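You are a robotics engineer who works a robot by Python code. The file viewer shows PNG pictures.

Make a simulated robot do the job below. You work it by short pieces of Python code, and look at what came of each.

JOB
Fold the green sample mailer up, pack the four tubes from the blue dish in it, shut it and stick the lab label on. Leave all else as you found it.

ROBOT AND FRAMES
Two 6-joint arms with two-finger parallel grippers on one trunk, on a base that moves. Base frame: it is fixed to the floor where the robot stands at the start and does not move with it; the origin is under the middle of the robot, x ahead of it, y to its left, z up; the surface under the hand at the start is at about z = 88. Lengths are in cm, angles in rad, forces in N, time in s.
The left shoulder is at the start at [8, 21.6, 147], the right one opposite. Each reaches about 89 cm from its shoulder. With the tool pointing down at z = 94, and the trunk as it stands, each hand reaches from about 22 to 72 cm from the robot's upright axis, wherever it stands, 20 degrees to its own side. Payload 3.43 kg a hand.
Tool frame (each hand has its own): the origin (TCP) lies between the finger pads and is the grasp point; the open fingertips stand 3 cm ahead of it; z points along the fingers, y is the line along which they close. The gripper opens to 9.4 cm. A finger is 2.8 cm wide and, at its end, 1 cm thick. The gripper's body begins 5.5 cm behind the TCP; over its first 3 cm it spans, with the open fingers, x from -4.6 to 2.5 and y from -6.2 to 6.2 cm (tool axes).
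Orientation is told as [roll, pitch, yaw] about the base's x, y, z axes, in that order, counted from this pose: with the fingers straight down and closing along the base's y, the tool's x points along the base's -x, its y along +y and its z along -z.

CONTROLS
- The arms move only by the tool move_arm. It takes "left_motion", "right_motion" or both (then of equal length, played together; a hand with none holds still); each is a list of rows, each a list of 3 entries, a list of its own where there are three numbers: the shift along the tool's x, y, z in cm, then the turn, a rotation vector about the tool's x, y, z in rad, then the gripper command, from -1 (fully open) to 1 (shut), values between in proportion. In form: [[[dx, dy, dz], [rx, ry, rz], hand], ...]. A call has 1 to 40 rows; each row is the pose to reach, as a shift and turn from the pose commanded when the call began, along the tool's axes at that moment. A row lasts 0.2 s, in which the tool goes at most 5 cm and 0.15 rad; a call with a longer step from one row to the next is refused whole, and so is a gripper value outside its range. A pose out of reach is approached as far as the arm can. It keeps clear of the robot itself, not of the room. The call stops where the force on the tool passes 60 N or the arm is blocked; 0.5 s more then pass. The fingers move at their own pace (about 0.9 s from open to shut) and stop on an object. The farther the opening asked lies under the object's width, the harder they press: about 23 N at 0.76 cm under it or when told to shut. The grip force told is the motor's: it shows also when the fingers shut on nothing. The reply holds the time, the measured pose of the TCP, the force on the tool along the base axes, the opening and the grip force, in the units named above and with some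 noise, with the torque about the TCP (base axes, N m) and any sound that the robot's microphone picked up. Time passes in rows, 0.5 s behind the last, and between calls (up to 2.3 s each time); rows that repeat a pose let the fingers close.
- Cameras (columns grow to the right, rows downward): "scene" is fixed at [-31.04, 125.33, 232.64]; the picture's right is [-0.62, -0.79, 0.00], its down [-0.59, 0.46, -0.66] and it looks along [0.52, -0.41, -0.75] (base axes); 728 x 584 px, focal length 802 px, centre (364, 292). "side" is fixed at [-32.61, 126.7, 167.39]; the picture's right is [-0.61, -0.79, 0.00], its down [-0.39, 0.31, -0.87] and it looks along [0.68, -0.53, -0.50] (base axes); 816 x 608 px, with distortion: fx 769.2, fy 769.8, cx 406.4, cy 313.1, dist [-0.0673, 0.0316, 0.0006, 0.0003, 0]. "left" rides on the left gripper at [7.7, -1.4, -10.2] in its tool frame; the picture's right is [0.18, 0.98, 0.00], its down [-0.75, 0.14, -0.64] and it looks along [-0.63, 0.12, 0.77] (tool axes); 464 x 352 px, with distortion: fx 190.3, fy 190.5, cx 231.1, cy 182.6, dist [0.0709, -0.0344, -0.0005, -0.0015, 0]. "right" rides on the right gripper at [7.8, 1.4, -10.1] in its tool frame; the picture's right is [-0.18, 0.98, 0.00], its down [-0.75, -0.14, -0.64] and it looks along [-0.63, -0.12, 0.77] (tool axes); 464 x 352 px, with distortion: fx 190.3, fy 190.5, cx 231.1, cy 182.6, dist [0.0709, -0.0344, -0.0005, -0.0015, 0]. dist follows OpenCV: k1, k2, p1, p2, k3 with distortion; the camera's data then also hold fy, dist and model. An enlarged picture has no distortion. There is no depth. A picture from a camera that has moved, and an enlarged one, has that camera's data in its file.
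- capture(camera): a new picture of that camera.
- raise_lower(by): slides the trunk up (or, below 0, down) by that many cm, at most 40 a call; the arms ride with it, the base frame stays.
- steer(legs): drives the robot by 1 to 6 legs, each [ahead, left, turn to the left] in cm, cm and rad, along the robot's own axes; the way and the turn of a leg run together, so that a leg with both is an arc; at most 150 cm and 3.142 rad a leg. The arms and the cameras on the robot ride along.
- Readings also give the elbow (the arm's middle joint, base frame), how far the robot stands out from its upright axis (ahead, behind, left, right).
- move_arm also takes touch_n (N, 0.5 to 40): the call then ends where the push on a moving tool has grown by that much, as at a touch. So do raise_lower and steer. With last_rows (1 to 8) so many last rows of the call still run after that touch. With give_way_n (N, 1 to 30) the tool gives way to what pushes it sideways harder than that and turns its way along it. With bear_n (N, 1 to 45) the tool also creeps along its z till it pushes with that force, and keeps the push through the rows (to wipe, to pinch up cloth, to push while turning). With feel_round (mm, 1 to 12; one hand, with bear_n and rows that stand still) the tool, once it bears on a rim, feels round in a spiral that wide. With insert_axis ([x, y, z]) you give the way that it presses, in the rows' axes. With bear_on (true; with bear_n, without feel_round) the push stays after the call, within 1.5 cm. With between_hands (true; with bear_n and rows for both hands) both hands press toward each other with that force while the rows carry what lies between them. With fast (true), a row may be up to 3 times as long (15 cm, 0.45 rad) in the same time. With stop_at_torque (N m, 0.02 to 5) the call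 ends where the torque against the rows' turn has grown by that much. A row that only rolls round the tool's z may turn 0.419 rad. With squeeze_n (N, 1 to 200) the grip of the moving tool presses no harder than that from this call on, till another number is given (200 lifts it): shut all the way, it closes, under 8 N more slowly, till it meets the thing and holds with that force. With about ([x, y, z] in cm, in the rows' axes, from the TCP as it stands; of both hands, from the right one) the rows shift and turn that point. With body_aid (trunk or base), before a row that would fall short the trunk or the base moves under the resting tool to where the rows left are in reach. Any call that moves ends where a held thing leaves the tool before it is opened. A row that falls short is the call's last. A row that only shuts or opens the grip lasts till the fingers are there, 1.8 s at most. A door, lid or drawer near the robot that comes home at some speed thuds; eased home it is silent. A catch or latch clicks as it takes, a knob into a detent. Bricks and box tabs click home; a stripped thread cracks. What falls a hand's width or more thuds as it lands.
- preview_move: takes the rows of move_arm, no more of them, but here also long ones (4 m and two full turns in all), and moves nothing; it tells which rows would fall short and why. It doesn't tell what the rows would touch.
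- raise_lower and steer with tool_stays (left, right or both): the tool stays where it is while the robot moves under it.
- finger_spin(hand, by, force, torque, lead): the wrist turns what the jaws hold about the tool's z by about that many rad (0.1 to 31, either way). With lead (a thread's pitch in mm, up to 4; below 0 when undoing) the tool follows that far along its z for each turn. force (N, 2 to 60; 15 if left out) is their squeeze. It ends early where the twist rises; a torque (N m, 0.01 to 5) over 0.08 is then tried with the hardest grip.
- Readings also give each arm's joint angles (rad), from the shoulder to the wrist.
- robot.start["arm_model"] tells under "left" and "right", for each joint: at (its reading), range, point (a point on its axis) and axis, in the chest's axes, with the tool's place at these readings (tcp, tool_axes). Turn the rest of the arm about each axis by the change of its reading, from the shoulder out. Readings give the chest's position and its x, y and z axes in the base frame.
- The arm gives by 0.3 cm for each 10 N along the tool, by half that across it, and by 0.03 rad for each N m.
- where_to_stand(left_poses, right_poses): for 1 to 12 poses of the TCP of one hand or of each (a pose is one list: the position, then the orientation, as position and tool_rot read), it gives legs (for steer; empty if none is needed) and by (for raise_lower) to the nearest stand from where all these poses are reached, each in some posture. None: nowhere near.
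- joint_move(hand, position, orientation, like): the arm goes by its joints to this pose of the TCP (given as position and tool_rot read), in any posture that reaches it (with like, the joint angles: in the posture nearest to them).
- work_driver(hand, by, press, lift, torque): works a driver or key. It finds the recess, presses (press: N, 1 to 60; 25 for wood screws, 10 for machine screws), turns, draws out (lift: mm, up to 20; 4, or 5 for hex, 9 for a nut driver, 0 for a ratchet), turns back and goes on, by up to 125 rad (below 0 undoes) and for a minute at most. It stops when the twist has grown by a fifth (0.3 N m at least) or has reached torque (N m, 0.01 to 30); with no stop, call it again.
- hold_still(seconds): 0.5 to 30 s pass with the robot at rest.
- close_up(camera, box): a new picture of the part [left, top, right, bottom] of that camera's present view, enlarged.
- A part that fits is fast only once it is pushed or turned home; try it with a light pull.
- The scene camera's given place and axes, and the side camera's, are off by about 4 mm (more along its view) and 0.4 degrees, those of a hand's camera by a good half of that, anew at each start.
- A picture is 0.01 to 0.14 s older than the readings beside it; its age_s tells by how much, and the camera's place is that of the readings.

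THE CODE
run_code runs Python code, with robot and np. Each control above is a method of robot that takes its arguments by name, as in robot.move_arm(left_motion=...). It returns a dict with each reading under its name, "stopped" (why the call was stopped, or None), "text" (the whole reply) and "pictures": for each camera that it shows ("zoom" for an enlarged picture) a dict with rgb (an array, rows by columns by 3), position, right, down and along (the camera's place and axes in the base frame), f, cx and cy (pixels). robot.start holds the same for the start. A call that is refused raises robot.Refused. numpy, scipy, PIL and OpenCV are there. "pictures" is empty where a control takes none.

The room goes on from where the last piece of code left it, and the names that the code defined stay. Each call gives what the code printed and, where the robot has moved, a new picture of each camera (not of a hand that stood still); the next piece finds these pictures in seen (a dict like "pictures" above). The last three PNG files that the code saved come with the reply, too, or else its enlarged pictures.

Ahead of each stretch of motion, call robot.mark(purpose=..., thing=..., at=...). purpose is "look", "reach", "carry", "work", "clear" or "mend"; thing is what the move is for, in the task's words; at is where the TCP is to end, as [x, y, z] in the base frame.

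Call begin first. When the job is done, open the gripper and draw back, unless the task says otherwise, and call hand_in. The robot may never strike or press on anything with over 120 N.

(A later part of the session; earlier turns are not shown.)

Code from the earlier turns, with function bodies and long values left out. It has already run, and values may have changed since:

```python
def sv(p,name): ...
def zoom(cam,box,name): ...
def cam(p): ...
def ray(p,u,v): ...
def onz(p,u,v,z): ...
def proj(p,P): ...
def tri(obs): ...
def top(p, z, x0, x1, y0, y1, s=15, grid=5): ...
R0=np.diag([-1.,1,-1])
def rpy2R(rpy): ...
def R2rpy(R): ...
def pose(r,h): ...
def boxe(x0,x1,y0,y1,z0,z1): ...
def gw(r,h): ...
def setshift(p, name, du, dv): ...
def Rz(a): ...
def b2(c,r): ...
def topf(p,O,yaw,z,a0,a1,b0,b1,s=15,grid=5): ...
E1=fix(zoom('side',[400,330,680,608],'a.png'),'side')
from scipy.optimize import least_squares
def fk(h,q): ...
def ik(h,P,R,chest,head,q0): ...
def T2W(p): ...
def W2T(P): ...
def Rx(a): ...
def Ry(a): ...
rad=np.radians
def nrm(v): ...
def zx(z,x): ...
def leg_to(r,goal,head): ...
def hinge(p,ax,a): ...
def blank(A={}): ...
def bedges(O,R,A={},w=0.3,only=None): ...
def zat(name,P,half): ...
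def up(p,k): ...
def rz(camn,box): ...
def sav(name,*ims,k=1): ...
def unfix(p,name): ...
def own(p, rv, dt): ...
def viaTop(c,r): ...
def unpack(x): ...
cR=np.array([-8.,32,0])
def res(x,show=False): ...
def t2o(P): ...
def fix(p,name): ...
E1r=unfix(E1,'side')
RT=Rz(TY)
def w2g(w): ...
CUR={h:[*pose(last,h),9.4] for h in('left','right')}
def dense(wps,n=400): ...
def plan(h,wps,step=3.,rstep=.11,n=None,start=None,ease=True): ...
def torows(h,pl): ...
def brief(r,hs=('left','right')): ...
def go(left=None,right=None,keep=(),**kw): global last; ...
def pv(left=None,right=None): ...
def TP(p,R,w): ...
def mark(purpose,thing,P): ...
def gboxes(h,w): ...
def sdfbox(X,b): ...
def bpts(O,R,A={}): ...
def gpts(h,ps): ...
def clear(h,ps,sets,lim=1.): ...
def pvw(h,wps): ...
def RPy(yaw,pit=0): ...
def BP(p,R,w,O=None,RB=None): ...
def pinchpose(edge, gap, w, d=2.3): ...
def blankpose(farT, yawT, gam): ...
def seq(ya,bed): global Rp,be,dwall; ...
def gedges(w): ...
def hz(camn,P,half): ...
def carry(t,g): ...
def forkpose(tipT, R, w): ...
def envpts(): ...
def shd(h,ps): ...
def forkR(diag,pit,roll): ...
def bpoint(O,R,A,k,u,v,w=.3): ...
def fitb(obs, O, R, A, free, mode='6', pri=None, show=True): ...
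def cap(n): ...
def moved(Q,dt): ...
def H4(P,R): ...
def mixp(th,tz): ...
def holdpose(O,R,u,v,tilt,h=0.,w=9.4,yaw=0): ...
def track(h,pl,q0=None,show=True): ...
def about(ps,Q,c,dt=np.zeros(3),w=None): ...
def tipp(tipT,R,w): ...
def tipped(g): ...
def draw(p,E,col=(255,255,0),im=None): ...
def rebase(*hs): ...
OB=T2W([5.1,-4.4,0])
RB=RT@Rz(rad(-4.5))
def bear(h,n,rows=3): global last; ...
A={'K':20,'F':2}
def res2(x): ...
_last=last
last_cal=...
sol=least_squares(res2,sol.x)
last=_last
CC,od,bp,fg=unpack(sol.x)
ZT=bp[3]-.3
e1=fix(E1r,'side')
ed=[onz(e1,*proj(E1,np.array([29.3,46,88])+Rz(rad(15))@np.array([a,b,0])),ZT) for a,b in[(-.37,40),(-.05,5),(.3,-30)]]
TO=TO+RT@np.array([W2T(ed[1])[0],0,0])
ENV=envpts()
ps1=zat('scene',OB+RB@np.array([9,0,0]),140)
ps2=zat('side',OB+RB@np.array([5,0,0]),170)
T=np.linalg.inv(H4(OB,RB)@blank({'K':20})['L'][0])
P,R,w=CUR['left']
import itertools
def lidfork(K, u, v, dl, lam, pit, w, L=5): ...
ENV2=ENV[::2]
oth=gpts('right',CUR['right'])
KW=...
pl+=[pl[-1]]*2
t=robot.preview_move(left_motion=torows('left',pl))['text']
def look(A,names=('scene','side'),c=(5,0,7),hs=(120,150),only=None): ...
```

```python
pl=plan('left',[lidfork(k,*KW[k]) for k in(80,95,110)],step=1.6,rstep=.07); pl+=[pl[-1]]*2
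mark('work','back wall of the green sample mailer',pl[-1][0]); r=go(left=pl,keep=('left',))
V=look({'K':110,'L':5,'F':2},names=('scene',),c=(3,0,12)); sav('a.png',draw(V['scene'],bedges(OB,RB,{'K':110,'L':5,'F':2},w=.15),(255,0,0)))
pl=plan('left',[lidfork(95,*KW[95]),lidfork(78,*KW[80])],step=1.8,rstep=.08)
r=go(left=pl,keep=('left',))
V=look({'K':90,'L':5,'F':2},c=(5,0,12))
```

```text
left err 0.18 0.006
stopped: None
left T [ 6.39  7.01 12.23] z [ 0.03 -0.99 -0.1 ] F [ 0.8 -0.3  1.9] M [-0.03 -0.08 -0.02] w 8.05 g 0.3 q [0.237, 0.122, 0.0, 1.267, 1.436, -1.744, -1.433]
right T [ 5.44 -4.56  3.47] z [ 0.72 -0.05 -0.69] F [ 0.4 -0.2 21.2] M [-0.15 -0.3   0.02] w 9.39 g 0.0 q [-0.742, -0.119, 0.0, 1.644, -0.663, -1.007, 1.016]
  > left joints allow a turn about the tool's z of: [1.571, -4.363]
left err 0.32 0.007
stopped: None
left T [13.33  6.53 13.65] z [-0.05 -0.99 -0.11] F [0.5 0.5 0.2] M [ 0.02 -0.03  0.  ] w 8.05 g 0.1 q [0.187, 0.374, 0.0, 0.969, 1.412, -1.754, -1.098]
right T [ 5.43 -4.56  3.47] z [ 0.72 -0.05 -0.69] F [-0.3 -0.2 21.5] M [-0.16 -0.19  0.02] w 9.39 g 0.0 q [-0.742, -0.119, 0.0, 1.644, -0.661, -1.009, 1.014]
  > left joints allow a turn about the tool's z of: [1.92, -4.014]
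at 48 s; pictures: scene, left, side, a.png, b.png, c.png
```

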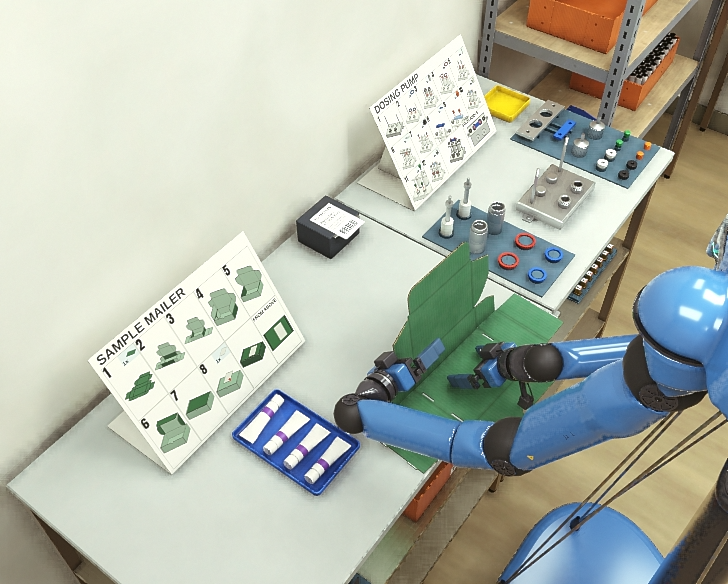

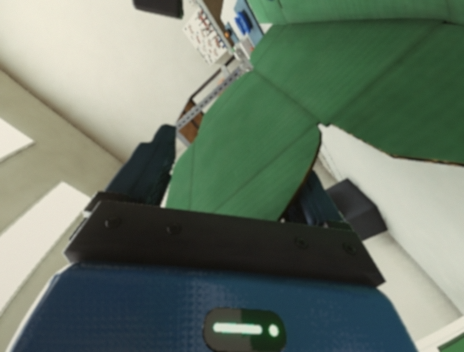

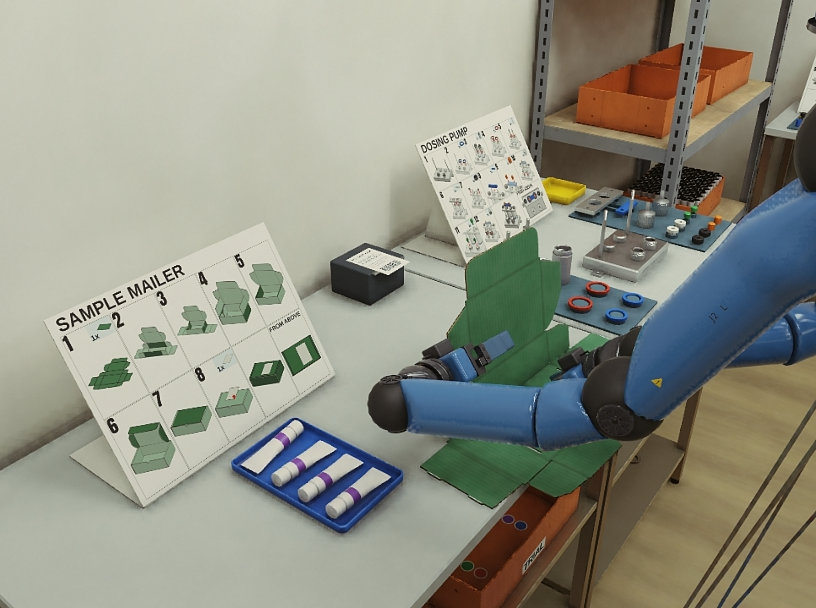

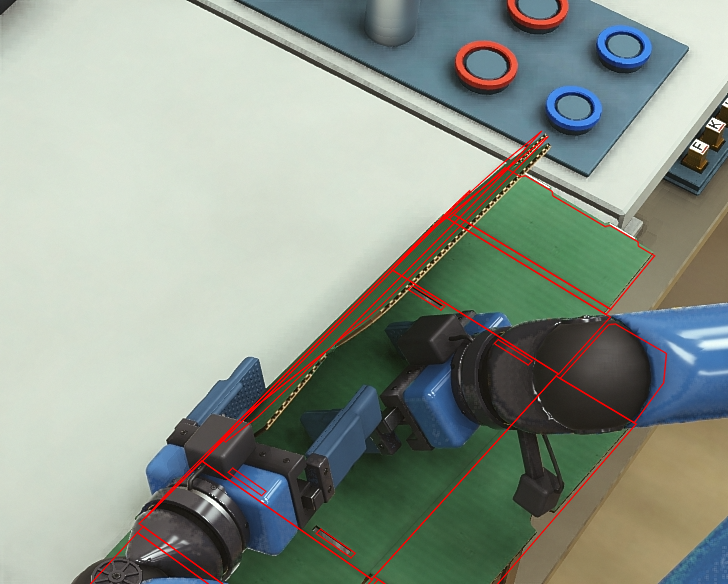

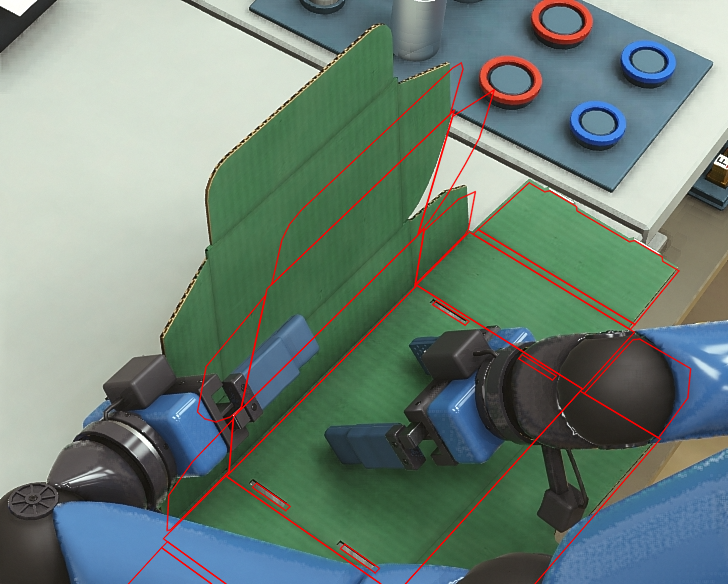

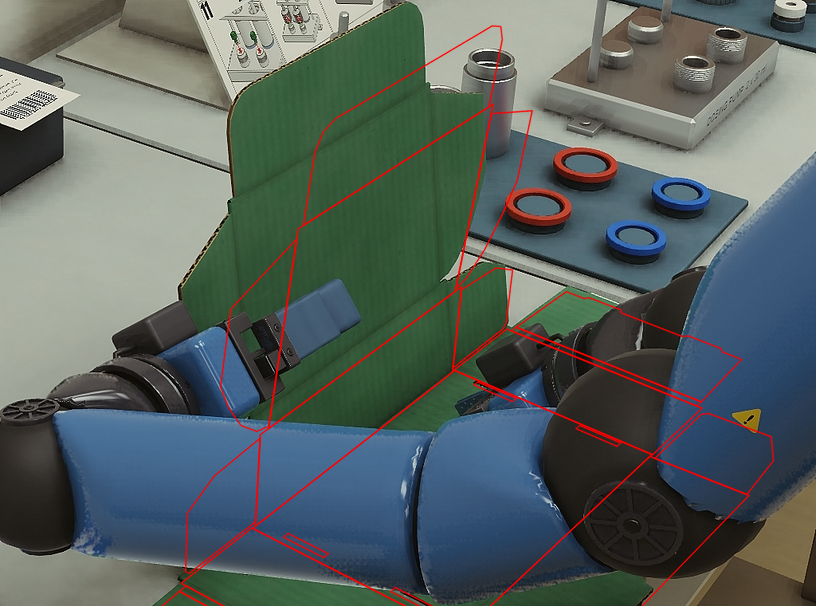

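```python
pl=plan('left',[lidfork(63,*KW[65])],step=1.5,rstep=.08)
r=go(left=pl,keep=('left',))
V=look({'K':70,'L':3,'F':2},c=(9,0,13)); sav('a.png',up(cap('left'),2))
```

```text
left err 0.38 0.002
stopped: None
left T [16.74  6.61 13.2 ] z [-0.04 -1.   -0.09] F [ 0.5 -0.  -0.6] M [-0.01 -0.01  0.03] w 8.05 g 0.0 q [0.175, 0.532, 0.0, 0.675, 1.415, -1.728, -1.047]
right T [ 5.43 -4.55  3.47] z [ 0.72 -0.05 -0.69] F [-0.3  0.3 21.2] M [-0.17 -0.25  0.  ] w 9.39 g 0.1 q [-0.742, -0.119, 0.0, 1.644, -0.661, -1.007, 1.014]
  > left joints allow a turn about the tool's z of: [1.92, -4.014]
at 49 s; pictures: scene, left, side, b.png, c.png, a.png
```

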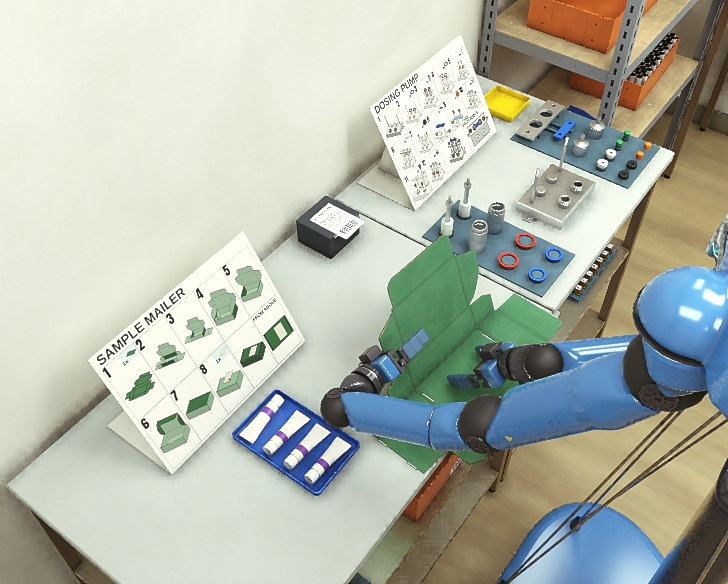

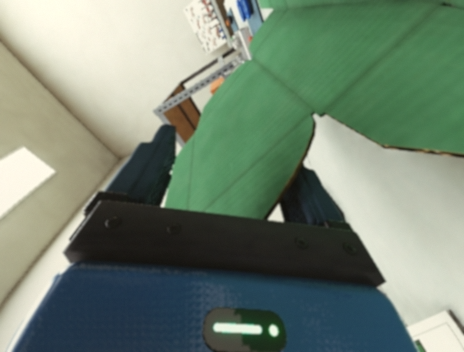

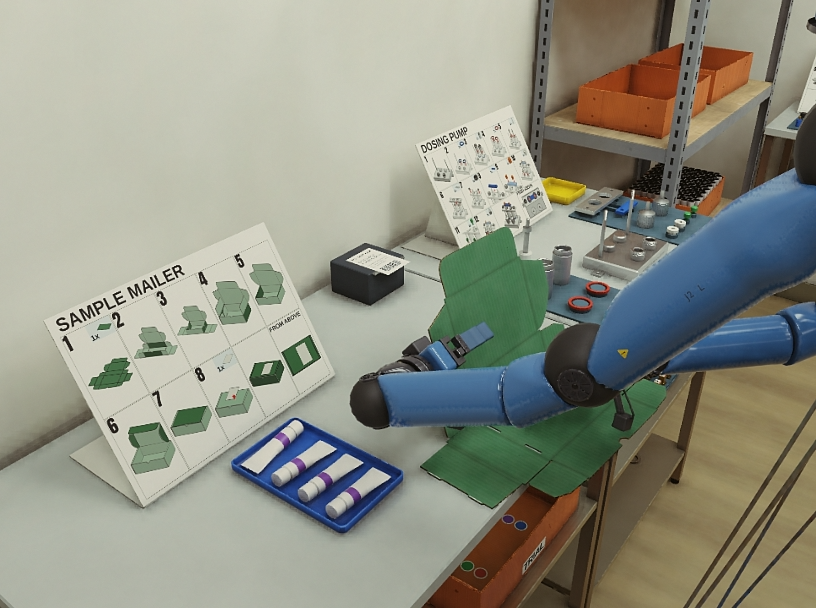

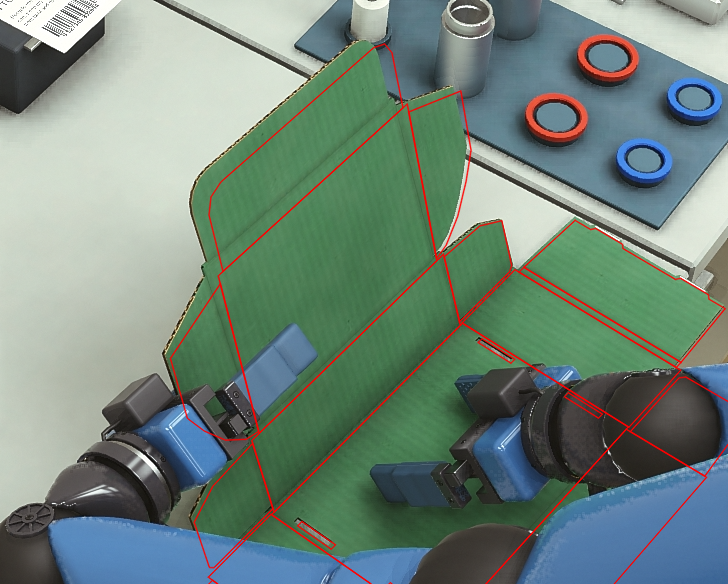

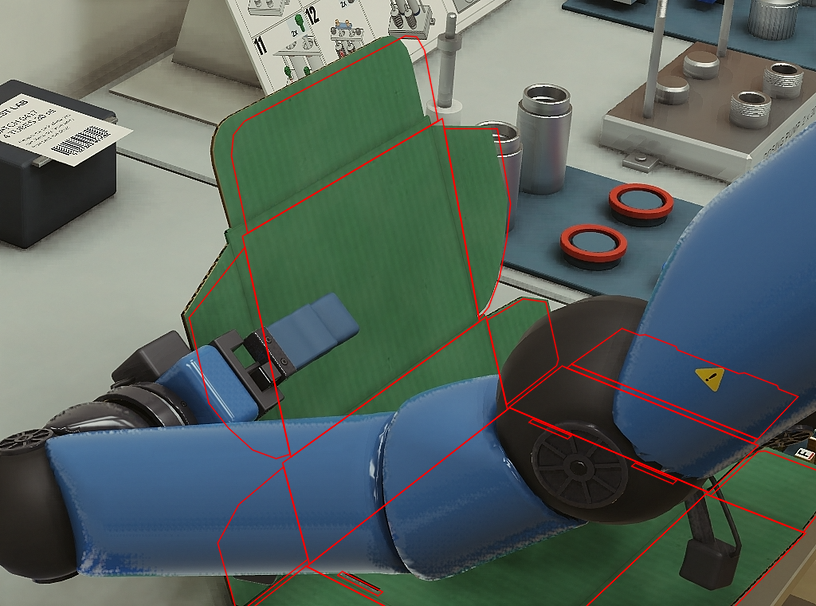

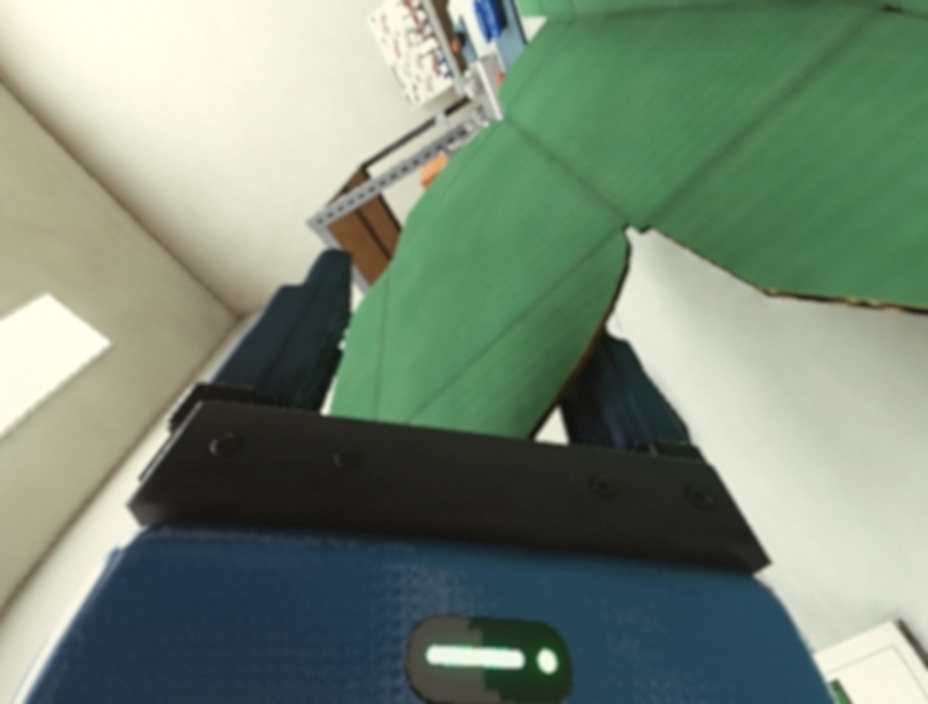

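```python
rebase('left','right')
KW2={80:(17.2,9.4,-5,36,3,7.5),100:(16.8,9.4,-6,44,3,6.5),115:(16.6,9.4,-6,49,3,6),126:(16.5,9.4,-6,52,3,5.8)}
oth=gpts('right',CUR['right'])
for k,v in KW2.items():
    p=lidfork(k,*v,L=2.5); S=bpts(OB,RB,{'K':k,'L':2.5,'F':2,'Dl':5,'T':4}); S['other']=oth
    print(k,clear('left',p,S,1.5),'| R',clear('right',CUR['right'],{n:S[n] for n in('K','L','T')},3))
_=track('right',[CUR['right']]); print(W2T(_[0][2][5]))
```

```text
80 ['L/tipP:-0.0', 'Dl/tipP:0.0'] | R ['table:0.4']
100 ['L/tipP:-0.0', 'Dl/tipP:-0.0'] | R ['table:0.4']
115 ['L/tipP:-0.0', 'Dl/tipP:0.0'] | R ['K/tipM:2.5', 'L/motor:2.8', 'table:0.4']
126 ['K/tipP:1.4', 'L/tipP:-0.0', 'Dl/tipP:-0.0', 'Il/cam:-0.1', 'table:0.1'] | R ['K/tipM:1.7', 'L/motor:0.1', 'T/wrist:2.0', 'table:0.4']
[ 5.4 -4.5  3.5] [-0.74 -0.12  0.    1.65 -0.66 -1.01  1.01] 0.0 elbow [-33. -25.  23.]
[-9.3694163  -3.47701677 17.61575447]
at 49 s; pictures: none, as the robot has not moved
```

```python
k=126; S=bpts(OB,RB,{'K':k,'L':2.5,'F':2,'Dl':5,'T':4}); S['other']=oth
for u,v,dl,lam,pit,w in[(16.8,9.8,-12,55,3,7),(16.8,9.8,-14,60,3,8.2),(16.8,10,-18,60,3,8.2),(17,10,-14,62,5,8.6),(16.5,10,-18,58,6,8),(16.5,10,-22,58,6,8)]:
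    p=lidfork(k,u,v,dl,lam,pit,w,L=2.5); print((u,v,dl,lam,pit,w),clear('left',p,S,2.2))
```

```text
(16.8, 9.8, -12, 55, 3, 7) ['K/tipP:1.7', 'L/tipP:-0.0', 'Kel/tipP:2.1', 'Dl/tipP:-0.0', 'Il/cam:1.4', 'table:1.7']
(16.8, 9.8, -14, 60, 3, 8.2) ['K/tipP:1.6', 'L/tipP:-0.0', 'Kel/tipP:2.1', 'Dl/body:-0.2']
(16.8, 10, -18, 60, 3, 8.2) ['K/tipP:1.6', 'L/tipP:-0.0', 'Kel/tipP:2.1', 'Dl/body:-0.5']
(17, 10, -14, 62, 5, 8.6) ['K/tipP:1.8', 'L/tipP:0.0', 'Kel/tipP:2.2', 'Dl/finP:-0.1']
(16.5, 10, -18, 58, 6, 8) ['K/tipP:1.4', 'L/tipP:-0.0', 'Kel/tipP:1.8', 'Dl/body:-0.3', 'Il/cam:2.2', 'other/tipM:2.2']
(16.5, 10, -22, 58, 6, 8) ['K/tipP:1.4', 'L/tipP:-0.0', 'Kel/tipP:1.8', 'Dl/body:-0.8', 'other/tipM:1.6']
at 49 s; pictures: none, as the robot has not moved
```

```python
KW2={80:(17.2,9.5,-6,37,3,7.6),100:(16.9,9.6,-8,46,3,7.3),115:(16.8,9.7,-10,52,3,7.2),126:(16.8,9.8,-12,56,3,7.2)}
pl=plan('left',[lidfork(k,*v,L=2.5) for k,v in KW2.items()],step=1.8,rstep=.09); pl+=[pl[-1]]
pl2=plan('left',[lidfork(100,*KW2[100],L=2.5),lidfork(77,17.2,10.5,-6,37,3,7.6,L=2.5)],start=pl[-1],step=1.8,rstep=.09)
t=robot.preview_move(left_motion=torows('left',pl+pl2))['text']; print(t)
if t.startswith('every'):
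    mark('work','back wall of the green sample mailer',pl[-1][0]); r=go(left=pl,keep=('left',))
    V=look({'K':126,'L':2.5,'F':2},names=('side',),c=(2,0,12)); sav('a.png',draw(V['side'],bedges(OB,RB,{'K':126,'L':2.5,'F':2},w=.15),(255,0,0)))
    r=go(left=pl2,keep=('left',))
    V=look({'K':85,'L':0,'F':2},c=(7,0,13))
```

```text
every row is in reach
left err 0.29 0.012
stopped: None
left T [ 4.41  7.36 10.57] z [ 0.09 -0.99 -0.13] F [ 5.1 -1.1  3.6] M [-0.17 -0.21 -0.04] w 7.34 g 2.0 q [0.264, 0.038, 0.0, 1.335, 1.415, -1.7, -1.508]
right T [ 5.41 -4.56  3.46] z [ 0.72 -0.05 -0.69] F [-1.5  0.8 21.3] M [-0.13 -0.37 -0.02] w 9.39 g 0.1 q [-0.744, -0.119, 0.0, 1.642, -0.668, -1.005, 1.021]
  > left joints allow a turn about the tool's z of: [1.396, -4.363]
left err 0.4 0.004
stopped: None
left T [13.9   7.63 13.65] z [-0.05 -0.99 -0.11] F [-0.6 -0.3  0.2] M [-0.01  0.    0.  ] w 7.59 g 0.3 q [0.208, 0.407, 0.0, 0.918, 1.398, -1.777, -1.021]
right T [ 5.45 -4.53  3.34] z [ 0.72 -0.05 -0.69] F [-0.6 -0.2 22.9] M [-0.2  -0.26  0.02] w 9.39 g 0.1 q [-0.744, -0.119, 0.0, 1.642, -0.665, -1.007, 1.019]
  > left joints allow a turn about the tool's z of: [1.92, -4.014]
at 54 s; pictures: scene, left, side, a.png, b.png, c.png
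```

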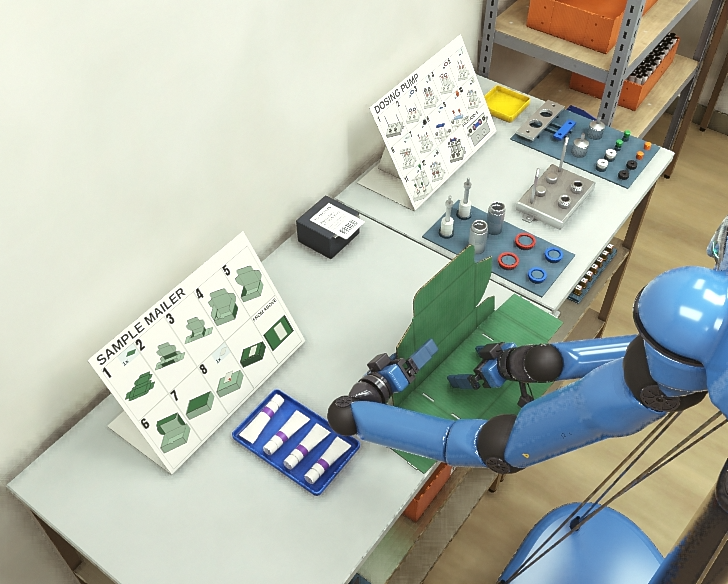

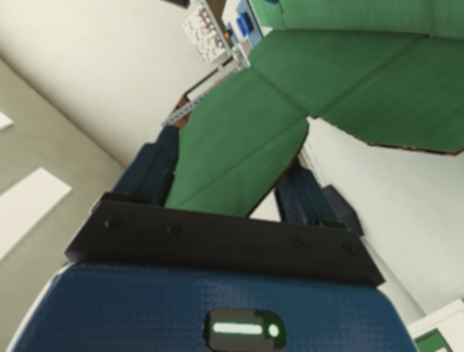

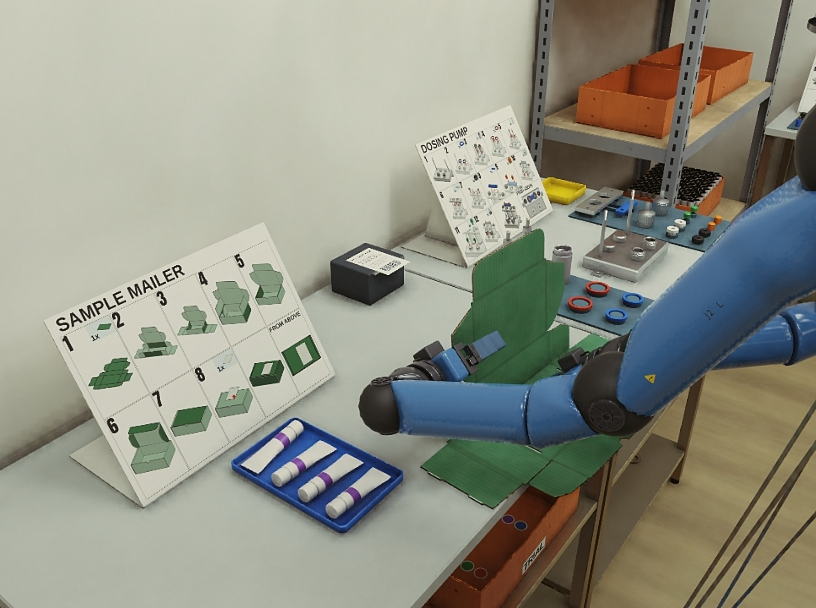

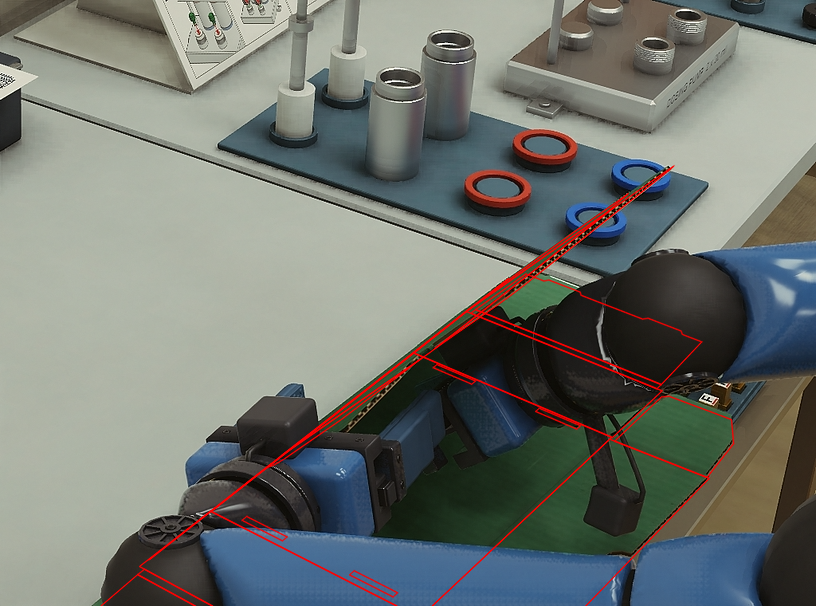

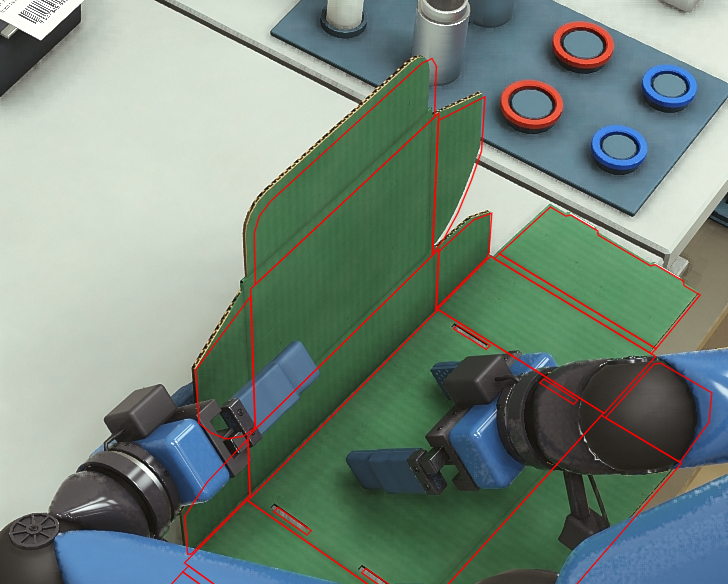

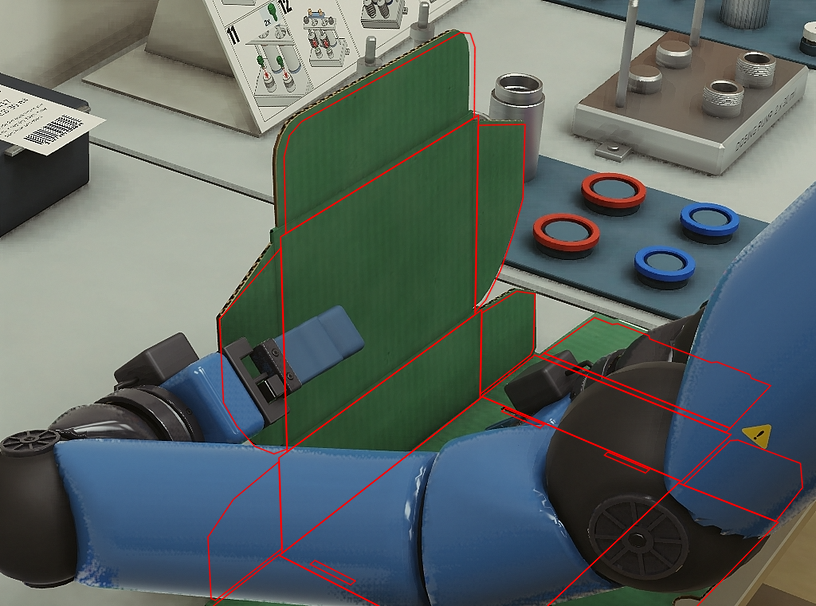

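```python
rebase('left','right')
AN={'K':84.5,'L':-1,'F':2,'Dl':4,'Dr':4,'T':3}
def pushpose(h,A,panel,pt,R,w,O=None,RBb=None,side=-1):
    # R in box axes; the finger touches the panel's outer (side=-1) or inner face at the panel point pt
    O=OB if O is None else O; RBb=RB if RBb is None else RBb
    T=blank(A)[panel][0]; n=-side*T[:3,2]; c=(T@np.array([pt[0],pt[1],.15+.15*side,1]))[:3]
    V=np.array([[x,y,3] for x in(-1.35,1.35) for y in(-(max(w,.4)/2+1),max(w,.4)/2+1)])@R.T; d=V@n
    wt=np.exp((d-d.max())/.25); v=(V*wt[:,None]).sum(0)/wt.sum(); v=v+n*(d.max()-v@n)
    P=c-v; X=bpts(np.zeros(3),np.eye(3),A)[panel]
    for _ in range(25):
        Y=(X-P)@R; m=min(sdfbox(Y,b).min() for nn,b in gboxes(h,max(w,.4)) if nn[:3] in('tip','fin'))-.15
        if m>-.06: break
        P=P-n*min(.3,-m+.02)
    return (O+RBb@P,RBb@R,w)
def tR(yaw,tilt,roll=0): return Rz(rad(yaw))@Ry(-rad(tilt))@R0@Rz(rad(roll))   # tilt from straight down, toward the yaw direction
OBn=T2W([4.55,-3.1,0]); RBn=RT.copy()
Rfr=tR(-15,42)
def tipedge(p,R,w,O,RBb): return (O+RBb@(np.array(p)-R@np.array([-1.35,0,3])),RBb@R,w)
preF=tipedge([-15.8,8,-.8],Rfr,0,OBn,RBn)
P,R,w=CUR['left']
pl=plan('left',[(P-R[:,2]*7.5+[0,0,.3],R,6.5),TP([3,19,14],tR(-65,62,25),4),TP([-9,12,11],tR(-25,46,5),1),(preF[0]+RT@np.array([0,0.5,3.5]),preF[1],0),preF],rstep=.13,step=3.5)
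S=bpts(OB,RB,AN); S['env']=ENV; S['other']=gpts('right',CUR['right'])
for p in pl: 
    c=clear('left',p,S,1.5)
    if c: print(W2T(p[0]).round(1),c)
print(len(pl),pvw('left',pl))
wF=[tipedge([-12.3,8,-2.2],Rfr,0,OBn,RBn)]+[pushpose('left',{'F':f},'F',(-12.65,8),Rfr,0,OBn,RBn) for f in(5,25,45,65,85,100,115,129)]
ph2=holdpose(OBn,RBn,-.3,-3.5,10)
for f,p in zip((2,5,25,45,65,85,100,115,129),wF):
    S=bpts(OBn,RBn,{**AN,'F':f}); S['other']=gpts('right',ph2); print(f,W2T(p[0]).round(1),clear('left',p,S,1.2),clear('right',ph2,{n:S[n] for n in('F','K','L','T')},2))
print(pvw('left',pl[3::4]+[preF]+wF))
```

```text
[14.2  9.3 13.9] ['Dl/tipP:1.0']
[14.6 12.6 14.5] ['Dl/tipP:1.2']
26 left hand would fall short: row 15, 16, 17, 18, 19, 20, 21, 22, 23, 24, 25, 26 (row 15: the arm would meet the robot's body; short by 0.7 cm and 0.052 rad; no clear posture reaches the last pose from here; it does with the base -7
2 [-10.7   5.7  -0.9] ['F/finP:-0.2', 'Fel/finP:1.1'] ['table:0.3']
5 [-11.2   5.6  -0.2] ['F/finP:-0.0'] ['table:0.3']
25 [-11.1   5.1   2.8] ['F/tipP:0.0'] ['table:0.3']
45 [-10.    4.9   4.9] ['F/tipP:0.1'] ['table:0.3']
65 [-8.4  4.7  6.1] ['F/tipP:0.1'] ['table:0.3']
85 [-6.7  4.7  6.6] ['F/tipP:0.1'] ['table:0.3']
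100 [-5.4  4.7  6.6] ['F/tipP:0.1'] ['table:0.3']
115 [-4.   4.7  6.3] ['F/tipP:0.2'] ['table:0.3']
129 [-2.6  4.7  6. ] ['F/tipP:0.1'] ['F/finM:1.7', 'table:0.3']
left hand would fall short: row 4, 5, 6, 7, 8, 9, 10, 11, 12, 13, 14, 15, 16 (row 4: the arm would meet the robot's body; short by 2.3 cm and 0.122 rad; another posture of the arm reaches the last pose; with body_aid the robot loo
at 54 s; pictures: scene, side
```

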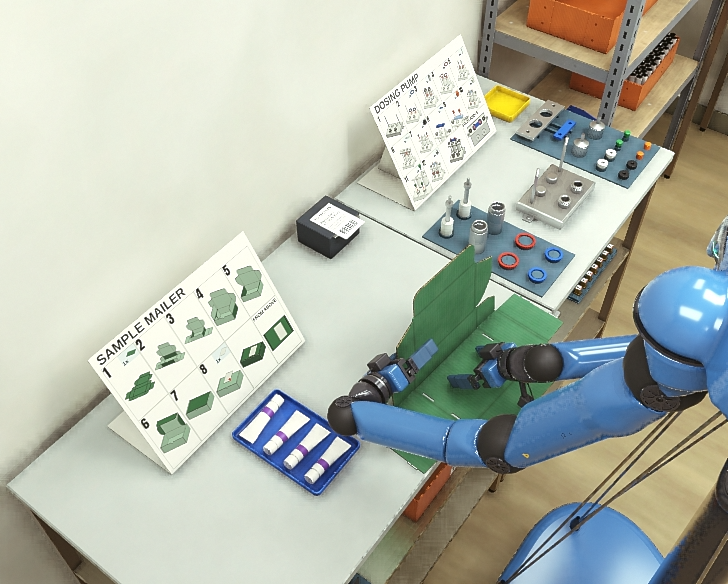

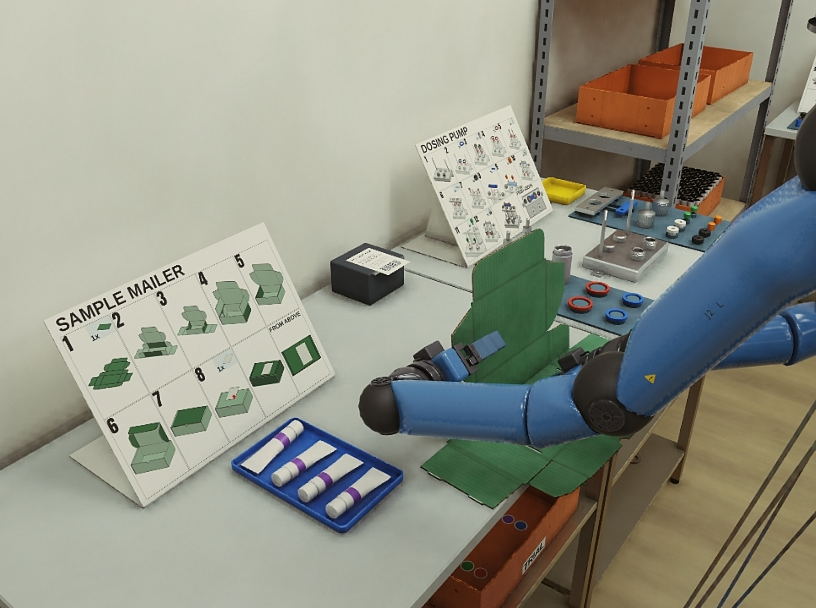

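```python
o=track('left',pl[8:])
for yaw,tilt in[(-15,42),(0,40),(-8,38),(-25,38)]:
    Rfr=tR(yaw,tilt); preF=tipedge([-15.6,8,-.8],Rfr,0,OBn,RBn)
    print(yaw,tilt,W2T(preF[0]-preF[1][:,2]*20.5).round(1),pvw('left',[pl[4],TP([3,16,14],tR(-60,55,25),4),TP([-7,8,10],tR(-20,35,5),1),preF]))
```

```text
[ 8.1 17.5 14.5] [ 0.44  0.14  0.    1.51  1.17 -1.85 -1.52] 0.0 elbow [-24.  23.  24.]
[ 7.2 17.8 14.4] [ 0.46  0.09  0.    1.59  1.15 -1.82 -1.62] 0.0 elbow [-26.  22.  23.]
[ 6.1 18.1 14.3] [ 0.48  0.04  0.    1.67  1.13 -1.79 -1.72] 0.0 elbow [-28.  21.  23.]
[ 4.8 18.5 14.2] [ 0.51 -0.03  0.    1.74  1.11 -1.76 -1.83] 0.0 elbow [-30.  20.  23.]
[ 2.4 19.1 13.9] [ 0.57 -0.12  0.    1.84  1.09 -1.72 -1.93] 0.0 elbow [-33.  19.  23.]
[ 0.3 18.6 13.6] [ 0.59 -0.23  0.    1.95  1.05 -1.65 -1.87] 0.0 elbow [-36.  16.  23.]
[-1.2 17.9 13.3] [ 0.58 -0.32  0.    2.03  1.01 -1.56 -1.79] 0.0 elbow [-39.  15.  23.]
[-2.5 17.2 13.1] [ 0.55 -0.41  0.    2.1   0.97 -1.47 -1.69] 0.0 elbow [-41.  13.  24.]
[-3.8 16.3 12.8] [ 0.51 -0.49  0.    2.16  0.91 -1.36 -1.57] 0.0 elbow [-44.  12.  25.]
[-5.  15.4 12.5] [ 0.44 -0.56  0.    2.21  0.84 -1.24 -1.43] 0.0 elbow [-47.  12.  26.]
[-6.2 14.4 12.1] [ 0.33 -0.63  0.    2.25  0.74 -1.1  -1.24] 0.0 elbow [-50.  13.  28.]
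[-7.6 13.3 11.6] [ 0.16 -0.7   0.    2.28  0.59 -0.95 -0.97] 0.0 elbow [-52.  16.  29.]
[-9.4 11.7 10.8] [-0.12 -0.76  0.    2.29  0.3  -0.78 -0.5 ] 0.0 elbow [-54.  22.  30.]
[-11.4   9.6   9.1] [-0.54 -0.78  0.    2.25 -0.21 -0.73  0.26] 0.0 elbow [-51.  31.  31.]
[-13.1   7.7   7. ] [-0.9  -0.74  0.    2.18 -0.54 -0.87  0.84] 0.0 elbow [-45.  36.  30.]
[-14.1   6.2   4.2] [-1.09 -0.69  0.    2.08 -0.65 -0.96  1.1 ] 0.0 elbow [-41.  37.  29.]
[-14.2   5.8   1.6] [-1.11 -0.66  0.    1.99 -0.69 -0.93  1.17] 0.0 elbow [-40.  36.  28.]
[-14.2   5.7   0.5] [-1.11 -0.65  0.    1.95 -0.7  -0.9   1.19] 0.0 elbow [-40.  36.  28.]
-15 42 [-27.2   9.2  15.8] every row is in reach
0 40 [-27.2   4.9  16.3] left hand would fall short: row 4 (row 4: the arm would meet the robot's body; short by 2.3 cm and 0.087 rad; no clear posture reaches the last pose from here; it does with the base -10.0 cm ahead and 0.0 to the left; it does with
-8 38 [-26.4   7.1  16.9] left hand would fall short: row 4 (row 4: the arm would meet the robot's body; short by 0.5 cm and 0.017 rad; no clear posture reaches the last pose from here; it does with the base -7.1 cm ahead and 7.1 to the left; it does with 
-25 38 [-25.1  11.5  16.9] every row is in reach
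at 54 s; pictures: scene, side
```

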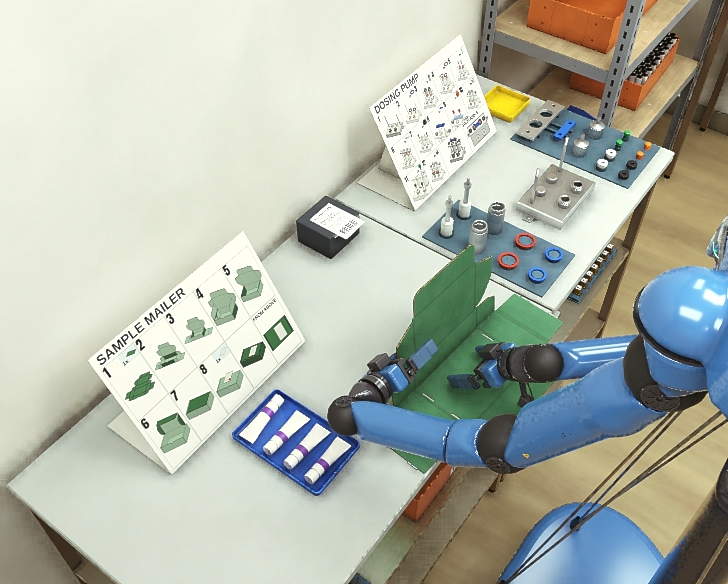

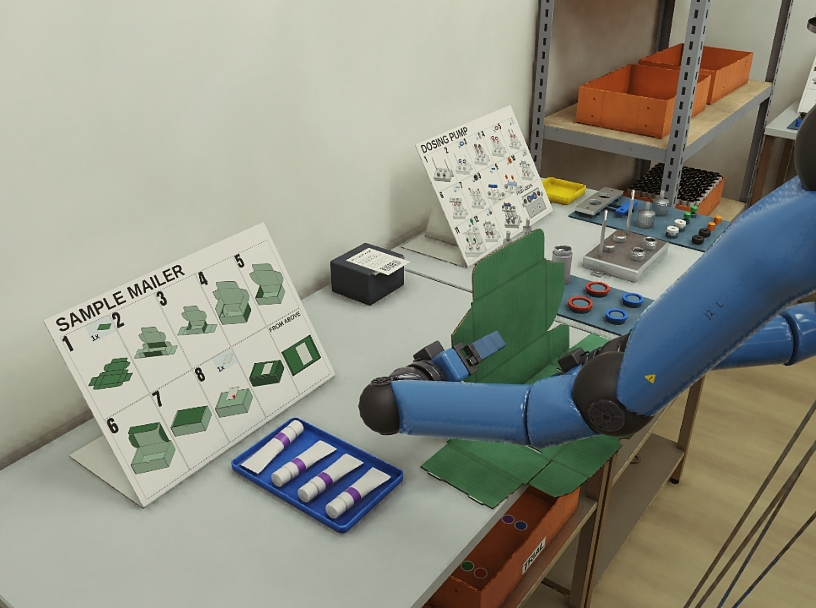

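```python
Rfr=tR(-20,42); preF=tipedge([-16.2,8,1.5],Rfr,0,OBn,RBn)
P,R,w=CUR['left']
pl=plan('left',[(P-R[:,2]*7+[0,0,.3],R,6.5),TP([5,15.5,14],tR(-60,55,22),4),TP([-6,9,10.5],tR(-25,37,5),1),preF],rstep=.14,step=3.5)
S=bpts(OB,RB,AN); S['env']=ENV; S['other']=gpts('right',CUR['right'])
for p in pl: 
    c=clear('left',p,S,1.5)
    if c: print(W2T(p[0]).round(1),c)
Q=RBn@RB.T; e=(OBn+Q@(CUR['right'][0]-OB),Q@CUR['right'][1],9.4)
pr=[tuple(CUR['right'])]*(len(pl)-6)+plan('right',[e],n=6)
t=robot.preview_move(left_motion=torows('left',pl),right_motion=torows('right',pr))['text']; print(len(pl),t)
if t.startswith('every'):
    mark('reach','front wall of the green sample mailer',preF[0]); r=go(left=pl,right=pr,keep=('right',))
    OB,RB=OBn.copy(),RBn.copy(); V=look(AN,c=(2,0,6),hs=(135,175))
```

```text
[14.2  9.3 13.9] ['Dl/tipP:1.0']
[14.5 12.6 14.4] ['Dl/tipP:1.1']
[13.5 14.7 14.7] ['Dl/tipP:1.4']
[12.5 14.9 14.7] ['Dl/tipP:1.0']
[11.7 15.  14.6] ['Dl/tipP:1.0']
[11.  15.1 14.6] ['Dl/tipP:1.3']
23 every row is in reach
left err 0.31 0.004
right err 0.14 0.002
stopped: None
left T [-14.66   6.16   2.93] z [ 0.63 -0.23 -0.74] F [-0.7  0.6 -0.9] M [ 0.04 -0.02  0.01] w 0.0 g 18.2 q [-1.066, -0.709, 0.0, 2.044, -0.637, -0.855, 1.038]
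right T [ 4.83 -3.33  3.36] z [ 0.73  0.   -0.69] F [ 0.5 -0.4 21.9] M [-0.11 -0.27 -0.04] w 9.39 g 0.1 q [-0.761, -0.124, 0.0, 1.648, -0.637, -0.97, 0.962]
  > left joints allow a turn about the tool's z of: [4.014, -1.92]
  > right joints allow a turn about the tool's z of: [1.92, -3.84]
at 59 s; pictures: scene, right, left, side, b.png, c.png
```

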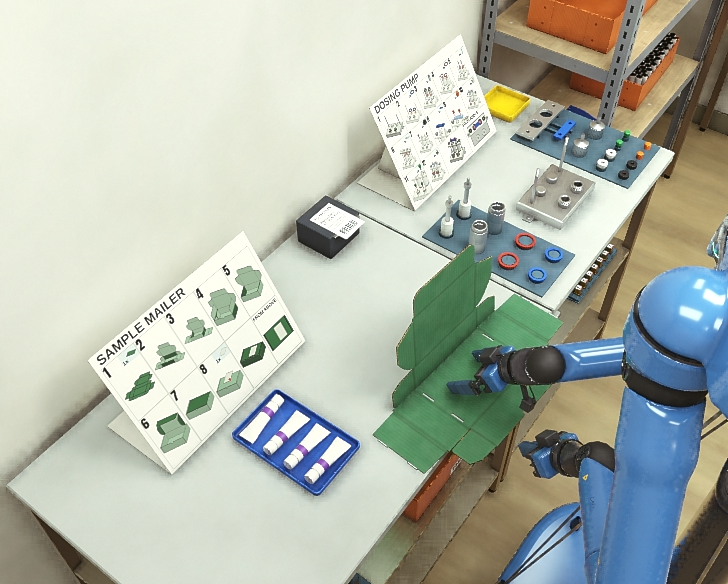

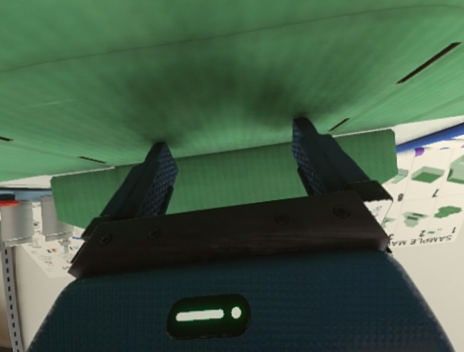

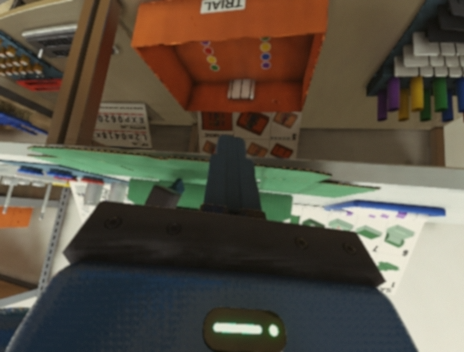

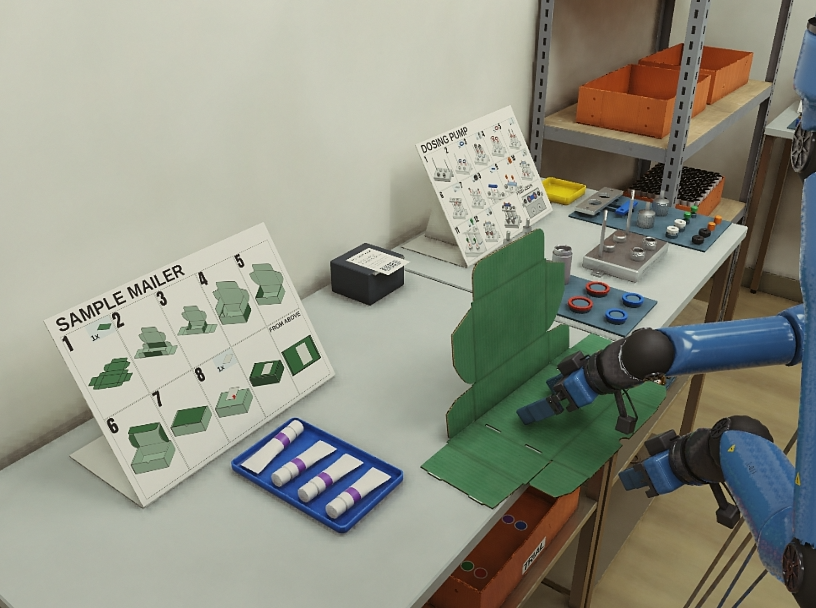

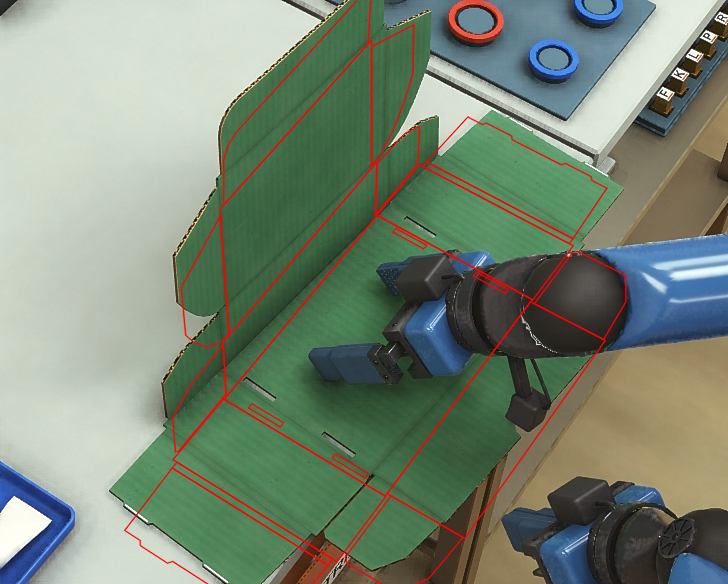

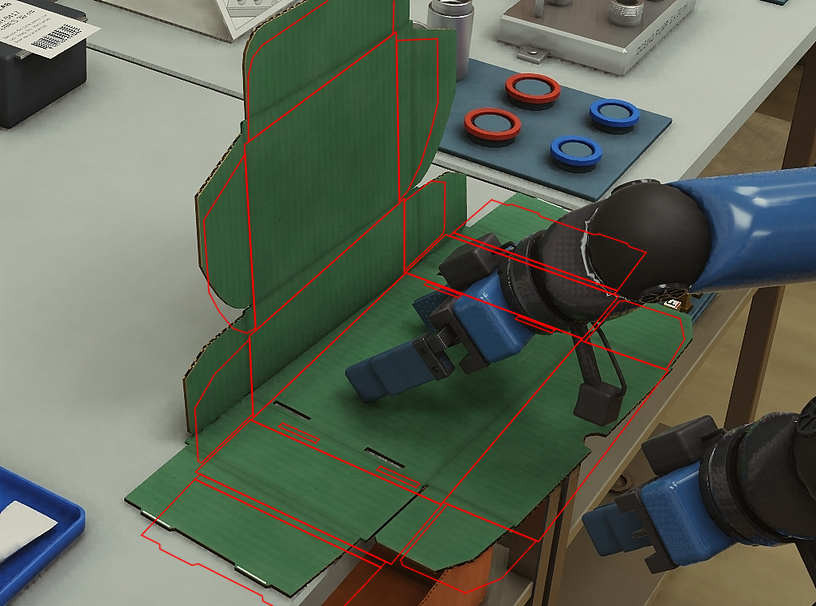

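```python
s1,s2=V['scene'],V['side']
ob=[(s1,'Il',(6.85,25.9),(110,490)),(s1,'Ir',(6.85,-25.9),(491,110)),(s1,'Ir',(-6.85,-25.9),(623,188)),(s1,'base',(5.4,10.98),(245,379)),(s1,'base',(2.4,10.98),(275,399)),(s1,'base',(-2.4,10.98),(323,433)),(s1,'base',(-5.4,10.98),(354,455)),(s1,'base',(5.4,-10.98),(406,217)),(s1,'base',(2.4,-10.98),(434,235)),(s1,'Dl',(26.06,16.3),(176,254)),(s1,'Dr',(26.06,-16.3),(430,12)),(s1,'Ker',(12.52,-18.28),(437,119)),(s1,'Kel',(12.52,18.28),(165,384)),(s1,'L',(28.8,10.5),(217,179)),
(s2,'Il',(6.85,25.9),(125,498)),(s2,'Il',(-6.85,25.9),(291,593)),(s2,'base',(5.4,10.98),(275,402)),(s2,'base',(2.4,10.98),(309,418)),(s2,'base',(-2.4,10.98),(366,449)),(s2,'base',(-5.4,10.98),(403,467)),(s2,'Dl',(26.06,16.3),(198,197)),(s2,'Kel',(12.52,18.28),(187,379)),(s2,'L',(28.8,10.5),(241,123)),(s2,'Ker',(12.52,-18.28),(466,176)),(s2,'Fel',(-12.52,18.28),(438,570)),(s2,'F',(-13.3,0),(585,437))]
OB=T2W([5.1,-4.4,0]); RB=RT@Rz(rad(-4.5))
OB,RB,AN=fitb(ob,OB,RB,AN,['K','L','F',('Dl','Dr'),('Kel','Ker')],mode='3',pri=.02)
ph2=holdpose(OB,RB,-.3,-3.5,10,.1); P,R,w=CUR['right']
CUR['right'][0]=P-[0,0,.45]   # commanded pose lies that far under the measured one while it bears
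pr=plan('right',[(P+[0,0,1.0],R,9.4),holdpose(OB,RB,0,-2.5,22,1.6),holdpose(OB,RB,-.3,-3.5,11,.8),ph2],step=1.5,rstep=.12)
Rfr=tR(-18,42); rebase('left')
wF=[tipedge([-15.6,8,-1.8],Rfr,0,OB,RB),tipedge([-12.4,8,-2.6],Rfr,0,OB,RB)]
pl=plan('left',wF,n=len(pr)); S=bpts(OB,RB,AN)
for p in pl: print(clear('left',p,S,.8),end='')
t=robot.preview_move(left_motion=torows('left',pl),right_motion=torows('right',pr))['text']; print(len(pl),t)
if t.startswith('every'):
    mark('reach','base of the green sample mailer',ph2[0]); r=go(left=pl,right=pr); rebase('left','right')
    mark('work','base of the green sample mailer',ph2[0]); r=bear('right',24)
```

```text
res [0.05 0.11 0.11 0.04 0.05 0.07 0.06 0.04 0.09 0.03 0.23 0.34 0.1  0.02
 0.06 0.17 0.07 0.11 0.06 0.05 0.15 0.14 0.06 0.16 0.17 0.06]
O [ 5.36 -4.54  0.  ] rpy [ 0.   0.  -4.6] {'K': 83.4, 'L': -0.4, 'F': 1.6, 'Dl': 5.4, 'Dr': 5.4, 'T': 3.0, 'Kel': 0.7, 'Ker': 0.7}
[][][][][][]['F/finP:0.7']['F/finP:0.2']['F/finP:-0.0']9 every row is in reach
left err 0.24 0.006
right err 0.34 0.017
stopped: None
left T [-8.9   5.56 -1.26] z [ 0.62 -0.26 -0.74] F [ 0.5 -0.8  0.4] M [0.02 0.01 0.01] w 0.0 g 17.6 q [-0.672, -0.567, 0.0, 1.852, -0.351, -0.602, 0.518]
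right T [ 5.65 -8.4   3.57] z [ 0.16 -0.01 -0.99] F [2.7 1.  9.2] M [0.01 0.01 0.05] w 9.4 g 0.0 q [-0.447, 0.073, 0.0, 1.632, -0.077, -1.569, 0.513]
  > left joints allow a turn about the tool's z of: [3.491, -2.443]
  > right joints allow a turn about the tool's z of: [2.443, -3.491]
stopped: None
left T [-9.13  5.38 -1.33] z [ 0.62 -0.26 -0.74] F [0.4 0.4 0.6] M [-0.01 -0.03  0.04] w 0.0 g 18.1 q [-0.672, -0.567, 0.0, 1.85, -0.351, -0.602, 0.518]
right T [ 5.64 -8.4   3.56] z [ 0.16 -0.01 -0.99] F [ 1.2 -1.8 24.9] M [-0.02  0.22  0.08] w 9.4 g 0.1 q [-0.447, 0.077, 0.0, 1.625, -0.079, -1.564, 0.513]
  > right joints allow a turn about the tool's z of: [2.443, -3.491]
at 62 s; pictures: scene, right, left, side
```

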